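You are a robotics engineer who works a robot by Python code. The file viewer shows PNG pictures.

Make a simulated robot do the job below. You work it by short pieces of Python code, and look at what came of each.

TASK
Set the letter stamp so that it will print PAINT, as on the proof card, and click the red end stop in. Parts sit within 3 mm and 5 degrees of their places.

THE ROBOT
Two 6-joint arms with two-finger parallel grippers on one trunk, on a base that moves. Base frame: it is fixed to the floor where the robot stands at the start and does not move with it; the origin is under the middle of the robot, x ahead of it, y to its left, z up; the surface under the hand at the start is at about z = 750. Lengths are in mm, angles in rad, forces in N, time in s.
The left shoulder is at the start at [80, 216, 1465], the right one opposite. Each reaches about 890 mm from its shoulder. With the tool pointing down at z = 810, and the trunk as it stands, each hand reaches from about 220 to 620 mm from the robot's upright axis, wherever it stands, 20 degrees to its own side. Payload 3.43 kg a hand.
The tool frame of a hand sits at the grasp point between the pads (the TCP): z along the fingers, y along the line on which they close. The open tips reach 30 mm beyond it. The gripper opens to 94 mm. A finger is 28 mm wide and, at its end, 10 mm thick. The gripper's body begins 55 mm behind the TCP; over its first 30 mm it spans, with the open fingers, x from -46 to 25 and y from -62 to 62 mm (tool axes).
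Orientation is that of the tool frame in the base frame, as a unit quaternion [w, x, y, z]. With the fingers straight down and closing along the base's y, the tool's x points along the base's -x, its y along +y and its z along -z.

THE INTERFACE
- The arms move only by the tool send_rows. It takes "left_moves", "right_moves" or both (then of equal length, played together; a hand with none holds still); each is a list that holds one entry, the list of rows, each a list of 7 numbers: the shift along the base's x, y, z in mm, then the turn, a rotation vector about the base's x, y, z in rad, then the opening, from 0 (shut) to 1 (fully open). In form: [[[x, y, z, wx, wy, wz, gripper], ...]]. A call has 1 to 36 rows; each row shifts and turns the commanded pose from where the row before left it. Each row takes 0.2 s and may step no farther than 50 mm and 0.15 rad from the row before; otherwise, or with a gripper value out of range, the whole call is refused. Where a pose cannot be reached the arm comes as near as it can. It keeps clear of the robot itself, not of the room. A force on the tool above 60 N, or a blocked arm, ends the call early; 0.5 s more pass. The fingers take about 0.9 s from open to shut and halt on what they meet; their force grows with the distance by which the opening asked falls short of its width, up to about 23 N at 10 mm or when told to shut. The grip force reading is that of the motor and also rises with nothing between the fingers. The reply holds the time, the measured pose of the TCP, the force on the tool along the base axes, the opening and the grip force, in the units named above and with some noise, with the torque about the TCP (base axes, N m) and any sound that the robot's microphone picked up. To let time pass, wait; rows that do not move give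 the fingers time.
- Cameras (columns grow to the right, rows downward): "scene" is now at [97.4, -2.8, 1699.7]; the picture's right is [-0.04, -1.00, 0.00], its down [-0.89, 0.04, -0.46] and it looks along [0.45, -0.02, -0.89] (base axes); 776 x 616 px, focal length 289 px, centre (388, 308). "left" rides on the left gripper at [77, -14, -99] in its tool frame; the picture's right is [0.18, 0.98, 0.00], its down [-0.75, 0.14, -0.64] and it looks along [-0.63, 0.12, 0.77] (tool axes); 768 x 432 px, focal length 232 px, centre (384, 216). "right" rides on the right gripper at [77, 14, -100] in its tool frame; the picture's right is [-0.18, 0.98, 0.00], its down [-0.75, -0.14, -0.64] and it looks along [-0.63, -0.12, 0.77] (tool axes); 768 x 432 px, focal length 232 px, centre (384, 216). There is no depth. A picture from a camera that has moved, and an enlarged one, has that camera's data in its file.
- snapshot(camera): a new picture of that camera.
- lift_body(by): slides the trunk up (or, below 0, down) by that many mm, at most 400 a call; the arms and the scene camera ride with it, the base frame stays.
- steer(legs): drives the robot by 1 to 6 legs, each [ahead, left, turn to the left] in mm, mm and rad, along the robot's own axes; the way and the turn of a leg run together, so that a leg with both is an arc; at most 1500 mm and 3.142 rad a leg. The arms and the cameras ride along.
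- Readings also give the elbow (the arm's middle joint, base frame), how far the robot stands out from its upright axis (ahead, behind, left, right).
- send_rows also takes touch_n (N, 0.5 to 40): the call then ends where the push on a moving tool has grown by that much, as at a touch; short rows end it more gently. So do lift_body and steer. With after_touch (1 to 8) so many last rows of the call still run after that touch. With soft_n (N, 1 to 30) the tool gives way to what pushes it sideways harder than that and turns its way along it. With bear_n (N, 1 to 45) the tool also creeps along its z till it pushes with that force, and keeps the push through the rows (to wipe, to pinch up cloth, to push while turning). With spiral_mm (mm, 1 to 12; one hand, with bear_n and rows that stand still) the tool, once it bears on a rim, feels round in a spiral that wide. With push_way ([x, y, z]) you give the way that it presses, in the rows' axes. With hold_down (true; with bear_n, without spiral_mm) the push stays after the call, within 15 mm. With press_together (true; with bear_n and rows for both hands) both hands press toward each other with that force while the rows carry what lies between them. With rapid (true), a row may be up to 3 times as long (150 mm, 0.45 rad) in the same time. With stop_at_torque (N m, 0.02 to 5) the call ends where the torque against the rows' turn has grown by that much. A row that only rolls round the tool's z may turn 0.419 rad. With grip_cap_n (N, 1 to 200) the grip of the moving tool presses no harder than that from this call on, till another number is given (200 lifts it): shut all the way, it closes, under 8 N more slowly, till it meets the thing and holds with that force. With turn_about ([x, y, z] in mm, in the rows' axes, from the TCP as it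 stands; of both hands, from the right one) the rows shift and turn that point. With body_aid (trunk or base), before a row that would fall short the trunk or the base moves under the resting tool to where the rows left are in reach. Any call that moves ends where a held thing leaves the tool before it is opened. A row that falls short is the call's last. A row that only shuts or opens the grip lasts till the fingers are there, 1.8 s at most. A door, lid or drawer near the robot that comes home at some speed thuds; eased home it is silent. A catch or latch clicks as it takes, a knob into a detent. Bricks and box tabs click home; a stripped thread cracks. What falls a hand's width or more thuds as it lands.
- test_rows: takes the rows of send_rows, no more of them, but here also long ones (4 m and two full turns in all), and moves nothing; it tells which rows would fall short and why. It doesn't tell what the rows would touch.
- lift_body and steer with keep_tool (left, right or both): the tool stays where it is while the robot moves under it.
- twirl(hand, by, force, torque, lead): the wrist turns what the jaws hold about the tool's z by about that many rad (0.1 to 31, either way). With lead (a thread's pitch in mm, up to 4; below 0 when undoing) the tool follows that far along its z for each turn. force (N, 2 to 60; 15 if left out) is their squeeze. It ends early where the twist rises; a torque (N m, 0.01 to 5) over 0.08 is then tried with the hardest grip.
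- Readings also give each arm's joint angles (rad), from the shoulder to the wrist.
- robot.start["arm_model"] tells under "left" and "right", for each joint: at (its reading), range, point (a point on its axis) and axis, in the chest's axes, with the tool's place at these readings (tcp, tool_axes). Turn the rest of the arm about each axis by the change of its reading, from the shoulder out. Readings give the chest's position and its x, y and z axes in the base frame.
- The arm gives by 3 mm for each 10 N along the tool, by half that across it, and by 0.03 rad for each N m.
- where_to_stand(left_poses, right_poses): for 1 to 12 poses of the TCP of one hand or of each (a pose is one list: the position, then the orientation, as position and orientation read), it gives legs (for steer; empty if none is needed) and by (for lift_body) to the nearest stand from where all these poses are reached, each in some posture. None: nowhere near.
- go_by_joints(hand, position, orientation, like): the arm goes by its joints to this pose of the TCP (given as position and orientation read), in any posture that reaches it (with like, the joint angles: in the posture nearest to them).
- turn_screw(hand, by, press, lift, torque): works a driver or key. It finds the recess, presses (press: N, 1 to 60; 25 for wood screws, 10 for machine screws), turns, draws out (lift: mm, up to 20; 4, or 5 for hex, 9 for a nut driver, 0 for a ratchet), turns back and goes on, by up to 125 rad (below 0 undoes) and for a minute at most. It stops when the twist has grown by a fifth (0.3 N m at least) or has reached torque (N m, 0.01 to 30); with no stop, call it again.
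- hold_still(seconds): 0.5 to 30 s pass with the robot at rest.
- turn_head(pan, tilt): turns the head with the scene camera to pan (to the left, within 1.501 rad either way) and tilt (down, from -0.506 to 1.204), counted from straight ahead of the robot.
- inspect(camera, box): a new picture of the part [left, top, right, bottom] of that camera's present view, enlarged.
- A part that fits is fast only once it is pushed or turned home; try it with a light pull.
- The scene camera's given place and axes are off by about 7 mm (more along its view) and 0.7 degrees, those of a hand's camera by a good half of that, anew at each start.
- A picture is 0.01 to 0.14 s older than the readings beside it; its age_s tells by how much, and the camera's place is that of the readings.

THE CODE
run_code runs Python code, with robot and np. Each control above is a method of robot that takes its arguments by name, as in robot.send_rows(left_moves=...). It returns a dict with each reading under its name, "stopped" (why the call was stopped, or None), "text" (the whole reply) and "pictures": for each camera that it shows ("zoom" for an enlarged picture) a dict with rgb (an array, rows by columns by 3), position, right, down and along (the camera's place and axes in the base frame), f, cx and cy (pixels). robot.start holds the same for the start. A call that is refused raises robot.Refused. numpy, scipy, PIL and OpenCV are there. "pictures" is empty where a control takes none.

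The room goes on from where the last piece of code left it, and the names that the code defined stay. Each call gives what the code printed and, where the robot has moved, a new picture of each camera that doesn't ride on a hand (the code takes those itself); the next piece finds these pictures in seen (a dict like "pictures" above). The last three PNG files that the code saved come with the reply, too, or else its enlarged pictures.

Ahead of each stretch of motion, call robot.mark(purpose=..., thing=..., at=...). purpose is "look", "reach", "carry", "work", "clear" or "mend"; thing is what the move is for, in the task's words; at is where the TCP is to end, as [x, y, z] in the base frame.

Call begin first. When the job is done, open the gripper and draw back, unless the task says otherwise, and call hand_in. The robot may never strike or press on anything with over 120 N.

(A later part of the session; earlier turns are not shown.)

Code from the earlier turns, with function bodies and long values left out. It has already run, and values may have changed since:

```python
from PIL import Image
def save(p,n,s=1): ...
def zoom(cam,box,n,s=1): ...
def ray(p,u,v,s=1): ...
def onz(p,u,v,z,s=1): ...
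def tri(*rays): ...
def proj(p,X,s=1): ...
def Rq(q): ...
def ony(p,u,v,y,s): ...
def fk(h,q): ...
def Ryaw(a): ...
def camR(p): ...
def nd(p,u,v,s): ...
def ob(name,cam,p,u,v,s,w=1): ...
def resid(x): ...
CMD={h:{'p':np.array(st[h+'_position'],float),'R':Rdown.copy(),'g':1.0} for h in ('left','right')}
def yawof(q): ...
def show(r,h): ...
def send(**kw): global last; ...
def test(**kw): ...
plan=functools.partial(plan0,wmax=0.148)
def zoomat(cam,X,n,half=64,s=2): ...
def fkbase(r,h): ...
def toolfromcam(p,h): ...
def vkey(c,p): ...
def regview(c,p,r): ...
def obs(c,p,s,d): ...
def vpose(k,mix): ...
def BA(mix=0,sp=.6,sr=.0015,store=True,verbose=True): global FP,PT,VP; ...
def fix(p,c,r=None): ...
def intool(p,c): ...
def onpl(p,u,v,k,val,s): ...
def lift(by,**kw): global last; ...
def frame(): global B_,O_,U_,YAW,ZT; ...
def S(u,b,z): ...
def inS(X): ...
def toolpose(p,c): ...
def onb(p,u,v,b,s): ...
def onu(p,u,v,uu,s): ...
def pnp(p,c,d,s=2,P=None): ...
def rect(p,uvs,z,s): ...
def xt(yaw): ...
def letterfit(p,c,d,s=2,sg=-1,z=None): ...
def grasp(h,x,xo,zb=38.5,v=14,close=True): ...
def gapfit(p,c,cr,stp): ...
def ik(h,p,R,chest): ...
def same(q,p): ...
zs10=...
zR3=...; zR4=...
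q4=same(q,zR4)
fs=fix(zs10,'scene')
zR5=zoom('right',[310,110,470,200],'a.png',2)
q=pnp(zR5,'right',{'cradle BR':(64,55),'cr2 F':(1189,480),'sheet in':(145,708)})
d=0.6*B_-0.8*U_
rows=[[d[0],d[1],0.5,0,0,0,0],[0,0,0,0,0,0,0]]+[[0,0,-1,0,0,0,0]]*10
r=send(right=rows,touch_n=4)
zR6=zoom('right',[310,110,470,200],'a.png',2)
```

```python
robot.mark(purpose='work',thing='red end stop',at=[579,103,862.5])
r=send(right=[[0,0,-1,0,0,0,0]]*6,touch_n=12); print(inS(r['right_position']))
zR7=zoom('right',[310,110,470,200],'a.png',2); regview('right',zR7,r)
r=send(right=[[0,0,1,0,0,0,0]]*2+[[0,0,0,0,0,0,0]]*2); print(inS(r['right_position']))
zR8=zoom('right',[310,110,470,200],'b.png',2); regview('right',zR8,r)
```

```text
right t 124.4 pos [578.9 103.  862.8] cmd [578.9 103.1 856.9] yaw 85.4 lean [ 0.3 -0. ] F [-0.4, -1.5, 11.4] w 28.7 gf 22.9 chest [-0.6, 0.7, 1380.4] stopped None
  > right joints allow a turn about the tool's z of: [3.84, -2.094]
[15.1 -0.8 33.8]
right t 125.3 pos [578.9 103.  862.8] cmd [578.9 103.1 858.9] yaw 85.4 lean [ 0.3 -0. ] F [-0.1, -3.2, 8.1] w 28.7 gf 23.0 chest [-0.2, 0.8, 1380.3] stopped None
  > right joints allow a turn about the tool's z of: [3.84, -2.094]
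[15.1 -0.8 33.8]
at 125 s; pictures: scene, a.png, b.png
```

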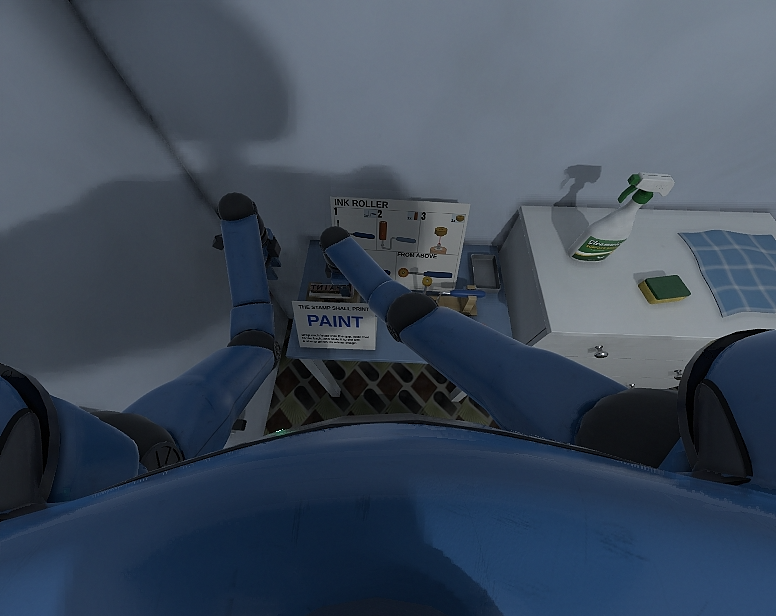

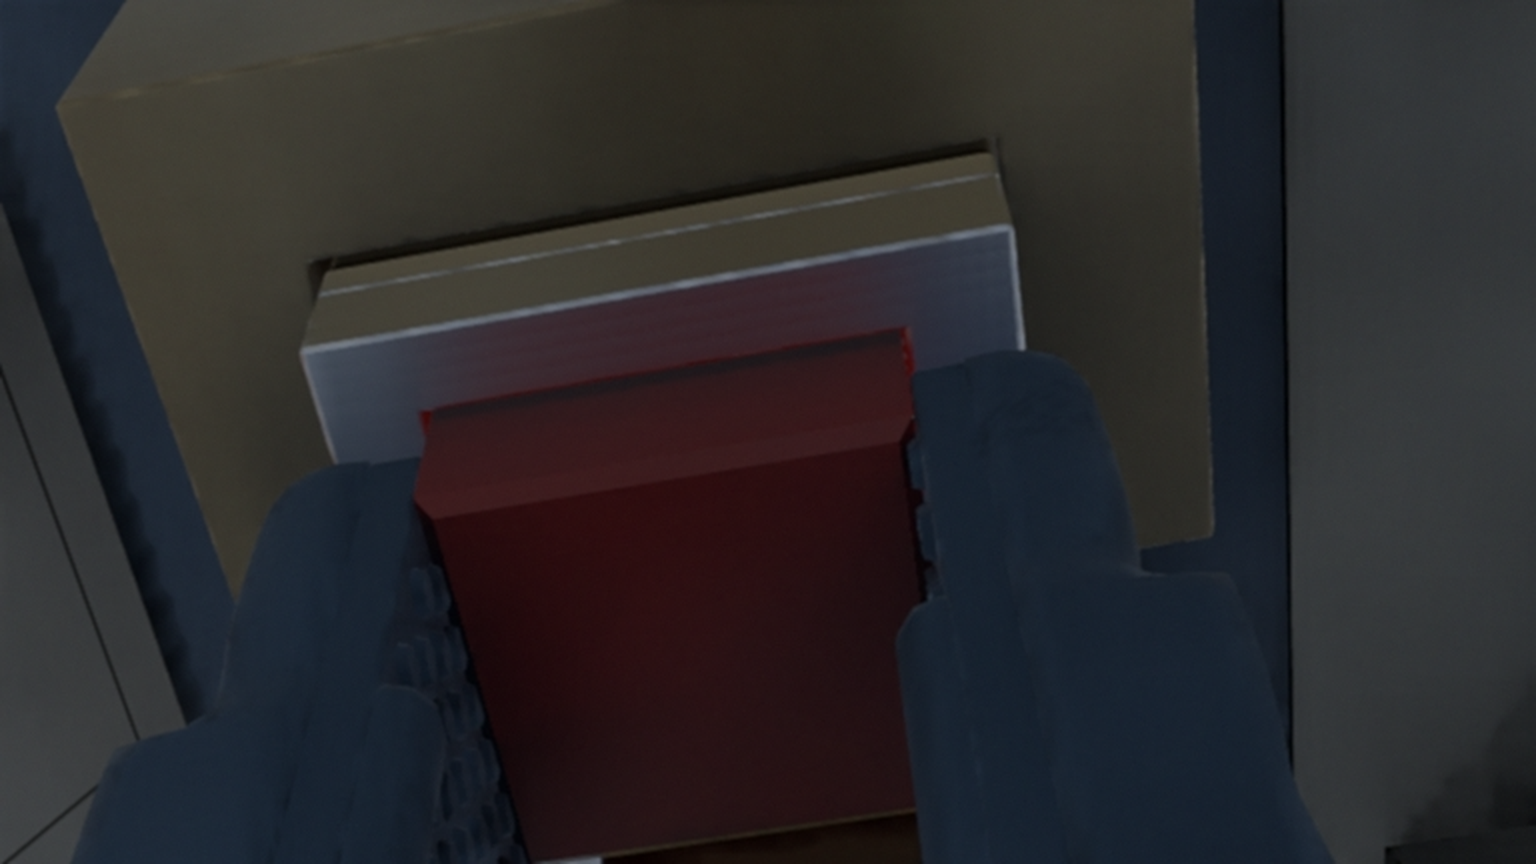

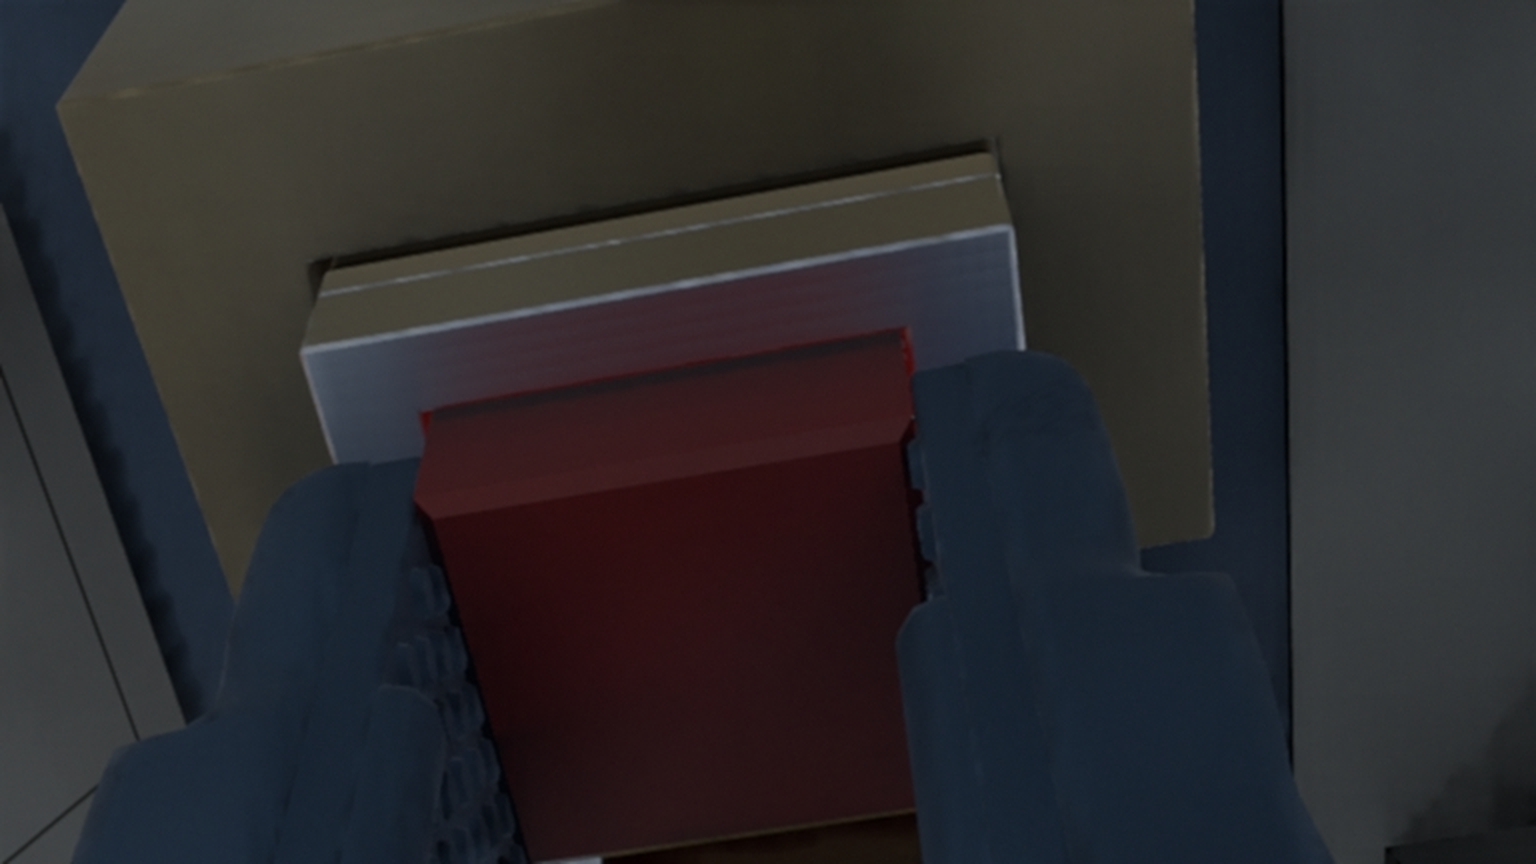

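```python
r=send(right=[[0,0,2,0,0,0,0]]*2+[[0,0,1.2,0,0,0,0]]*2+[[0,0,0,0,0,0,0]]*2); print(inS(r['right_position']))
zR9=zoom('right',[310,110,470,200],'b.png',2); regview('right',zR9,r)
zs12=zoomat('scene',S(65,0,5),'a.png',half=36,s=1.5)
```

```text
right t 126.6 pos [578.7 104.1 864.2] cmd [578.9 103.1 865.3] yaw 85.4 lean [ 0.5 -0.2] F [2.4, 0.1, -2.8] w 28.7 gf 23.2 chest [2.4, 0.6, 1380.7] stopped None
  > right joints allow a turn about the tool's z of: [3.84, -2.094]
[16.2 -1.1 35.2]
at 127 s; pictures: scene, b.png, a.png
```

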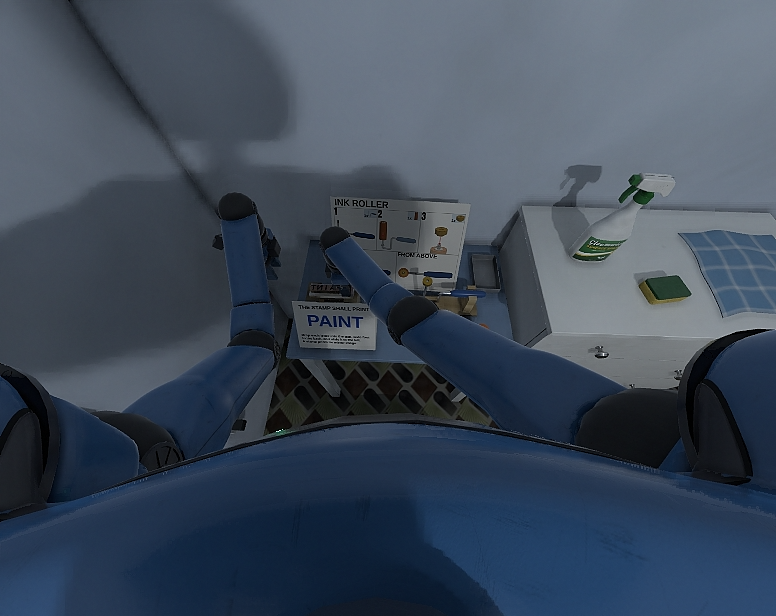

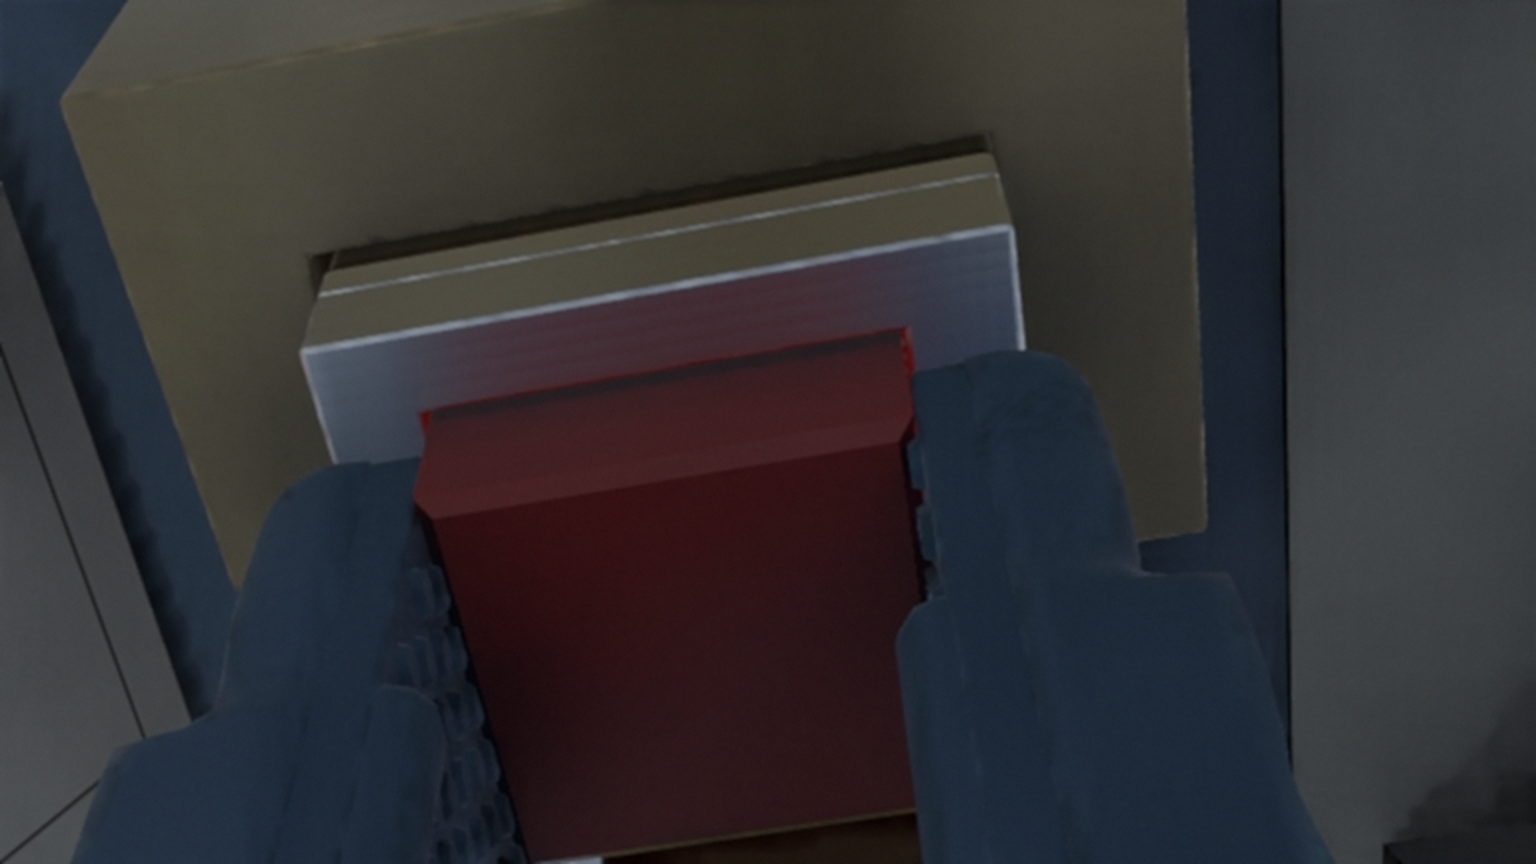

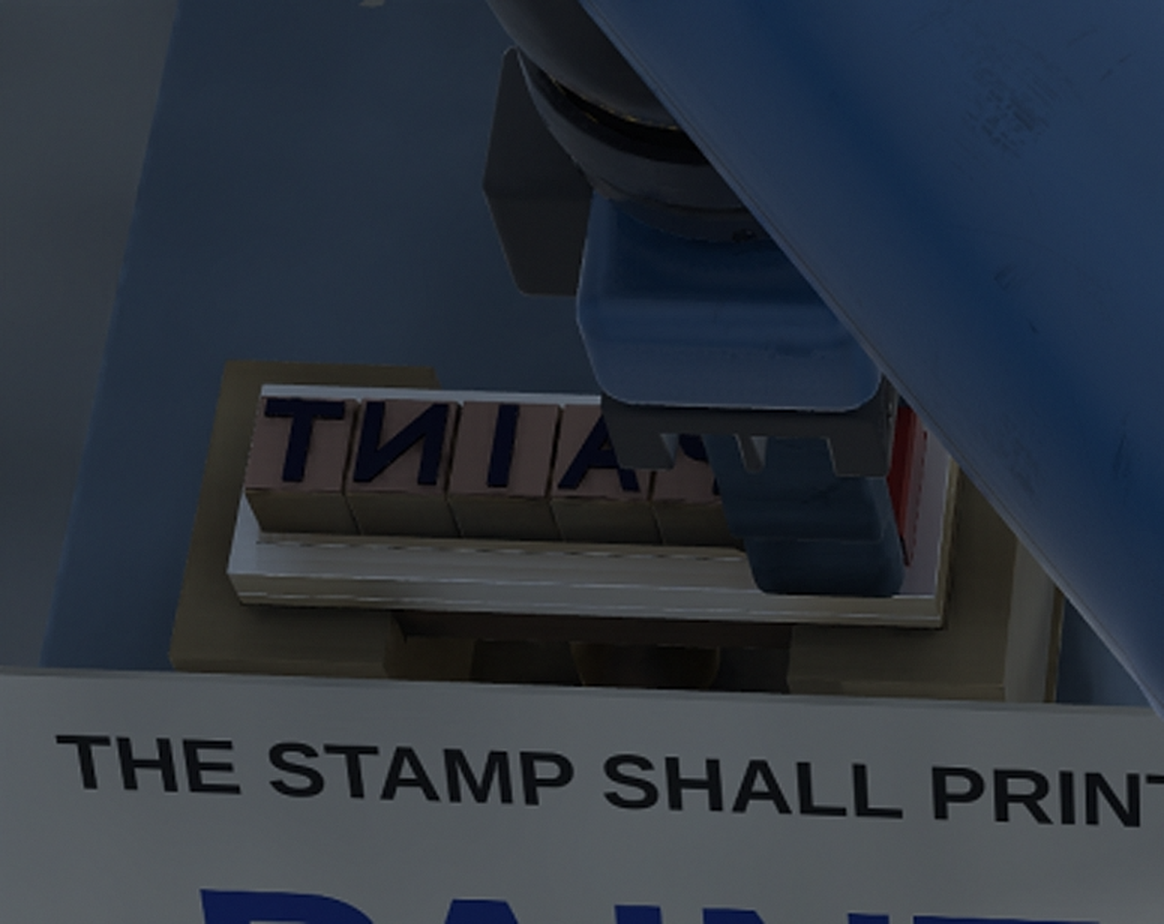

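```python
robot.mark(purpose='clear',thing='red end stop',at=[590,-70,975])
r=send(right=[[0,0,-1.4,0,0,0,0]]*2+[[0,0,0,0,0,0,0.6]])
assert r['right_grip_width']>45
CMD['right']['p']=np.array(r['right_position'],float)
rows=plan('right',[[579,103,950],[590,-70,975]],rnd=40,g=0.6); test(right=rows)
r=send(right=rows)
zF=zoomat('scene',S(65,0,5),'a.png',half=36,s=1.5)
Image.fromarray(zF['rgb'][:,::-1].astype(np.uint8)).save('b.png')
zoom('scene',[280,190,520,380],'c.png',1.4)
```

```text
right t 127.7 pos [577.8 103.8 863.2] cmd [578.9 103.1 862.5] yaw 85.4 lean [-0.1 -0.2] F [0.2, -0.5, 0.2] w 56.9 gf 0.1 chest [1.5, 0.7, 1379.6] stopped None
  > right joints allow a turn about the tool's z of: [3.84, -2.094]
every row is in reach
right t 130.3 pos [591.9 -70.9 974.1] cmd [590. -70. 975.] yaw 85.2 lean [0. 0.] F [0.3, 0.8, -0.2] w 56.9 gf 0.1 chest [1.6, 0.7, 1379.6] stopped None
  > right joints allow a turn about the tool's z of: [4.189, -1.745]
at 130 s; pictures: scene, a.png, b.png, c.png
```

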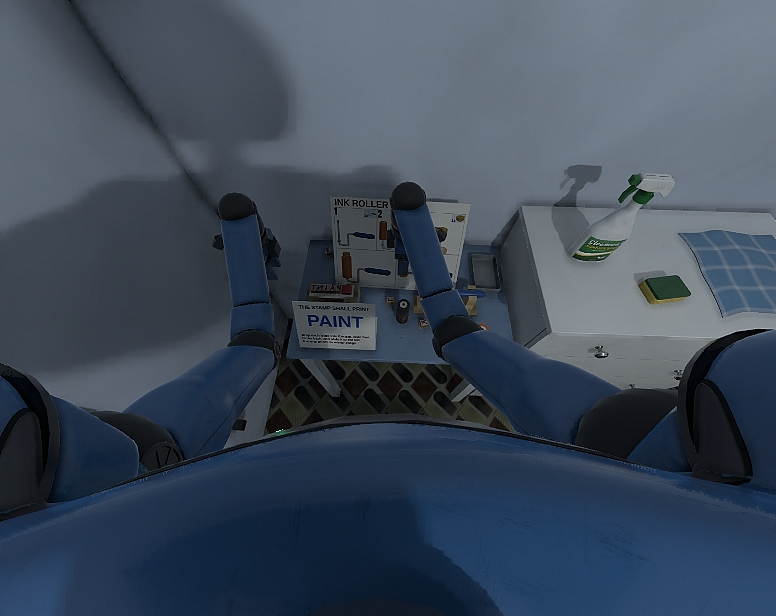

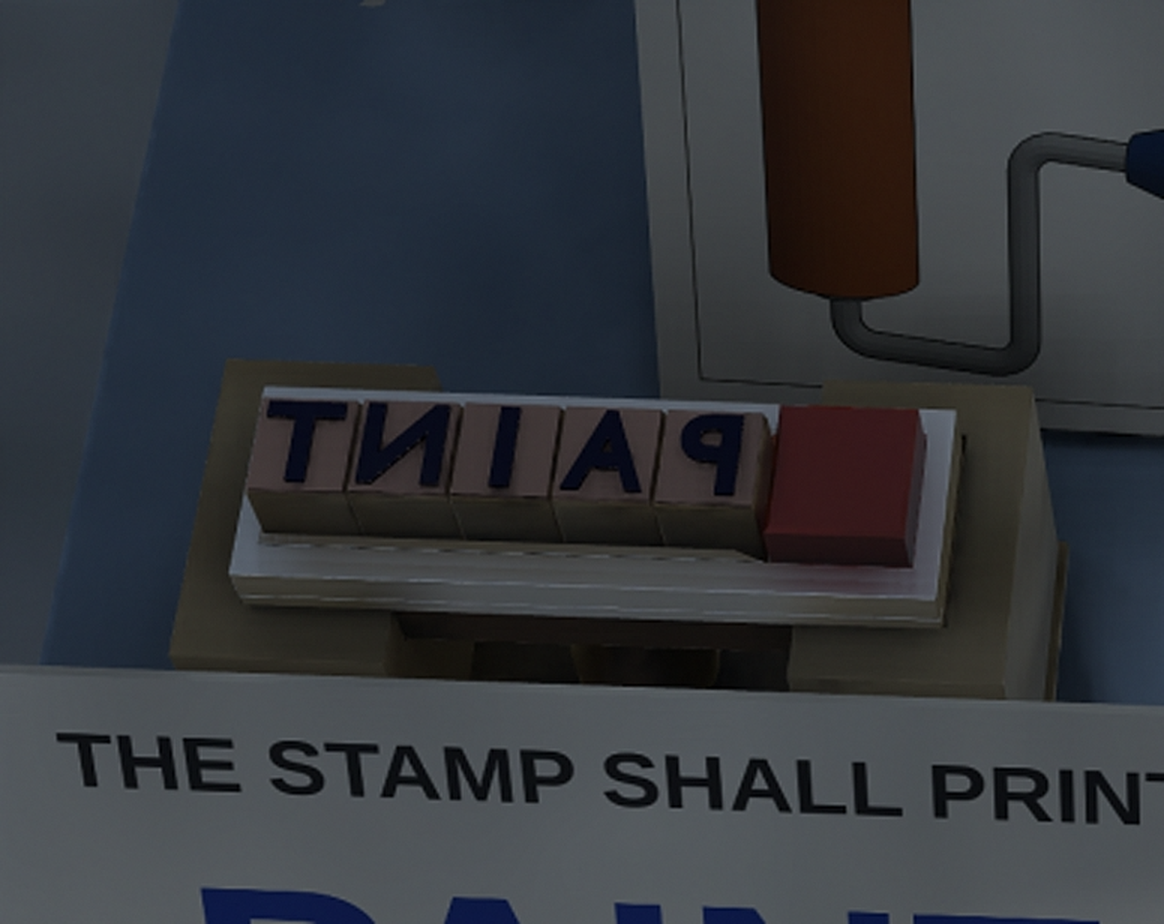

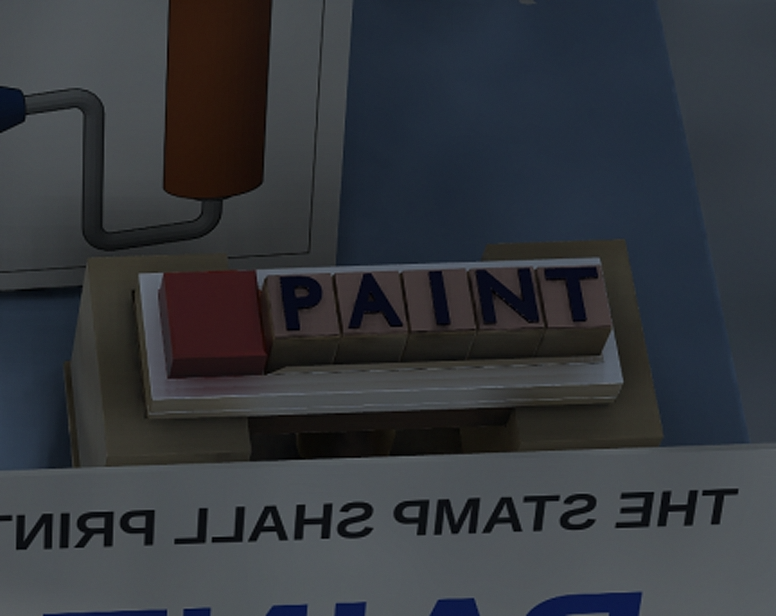

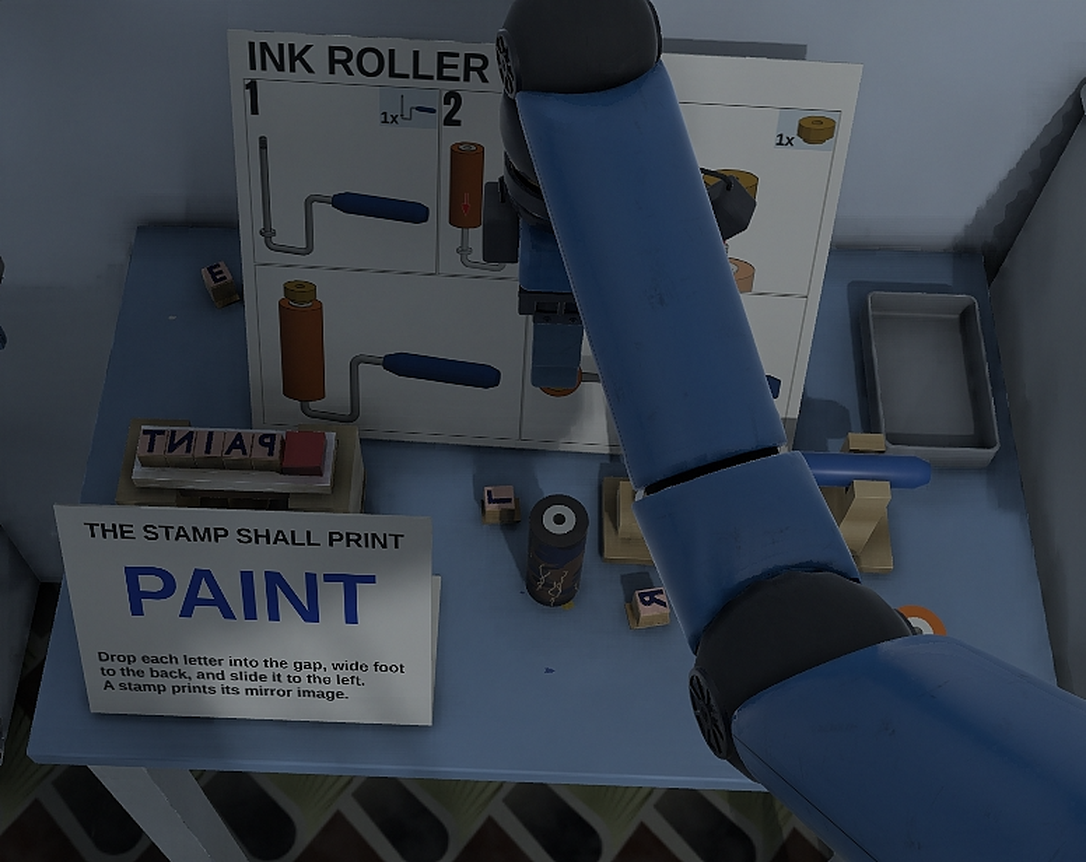

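Request:
hand_in()

```text
Handed in.
```

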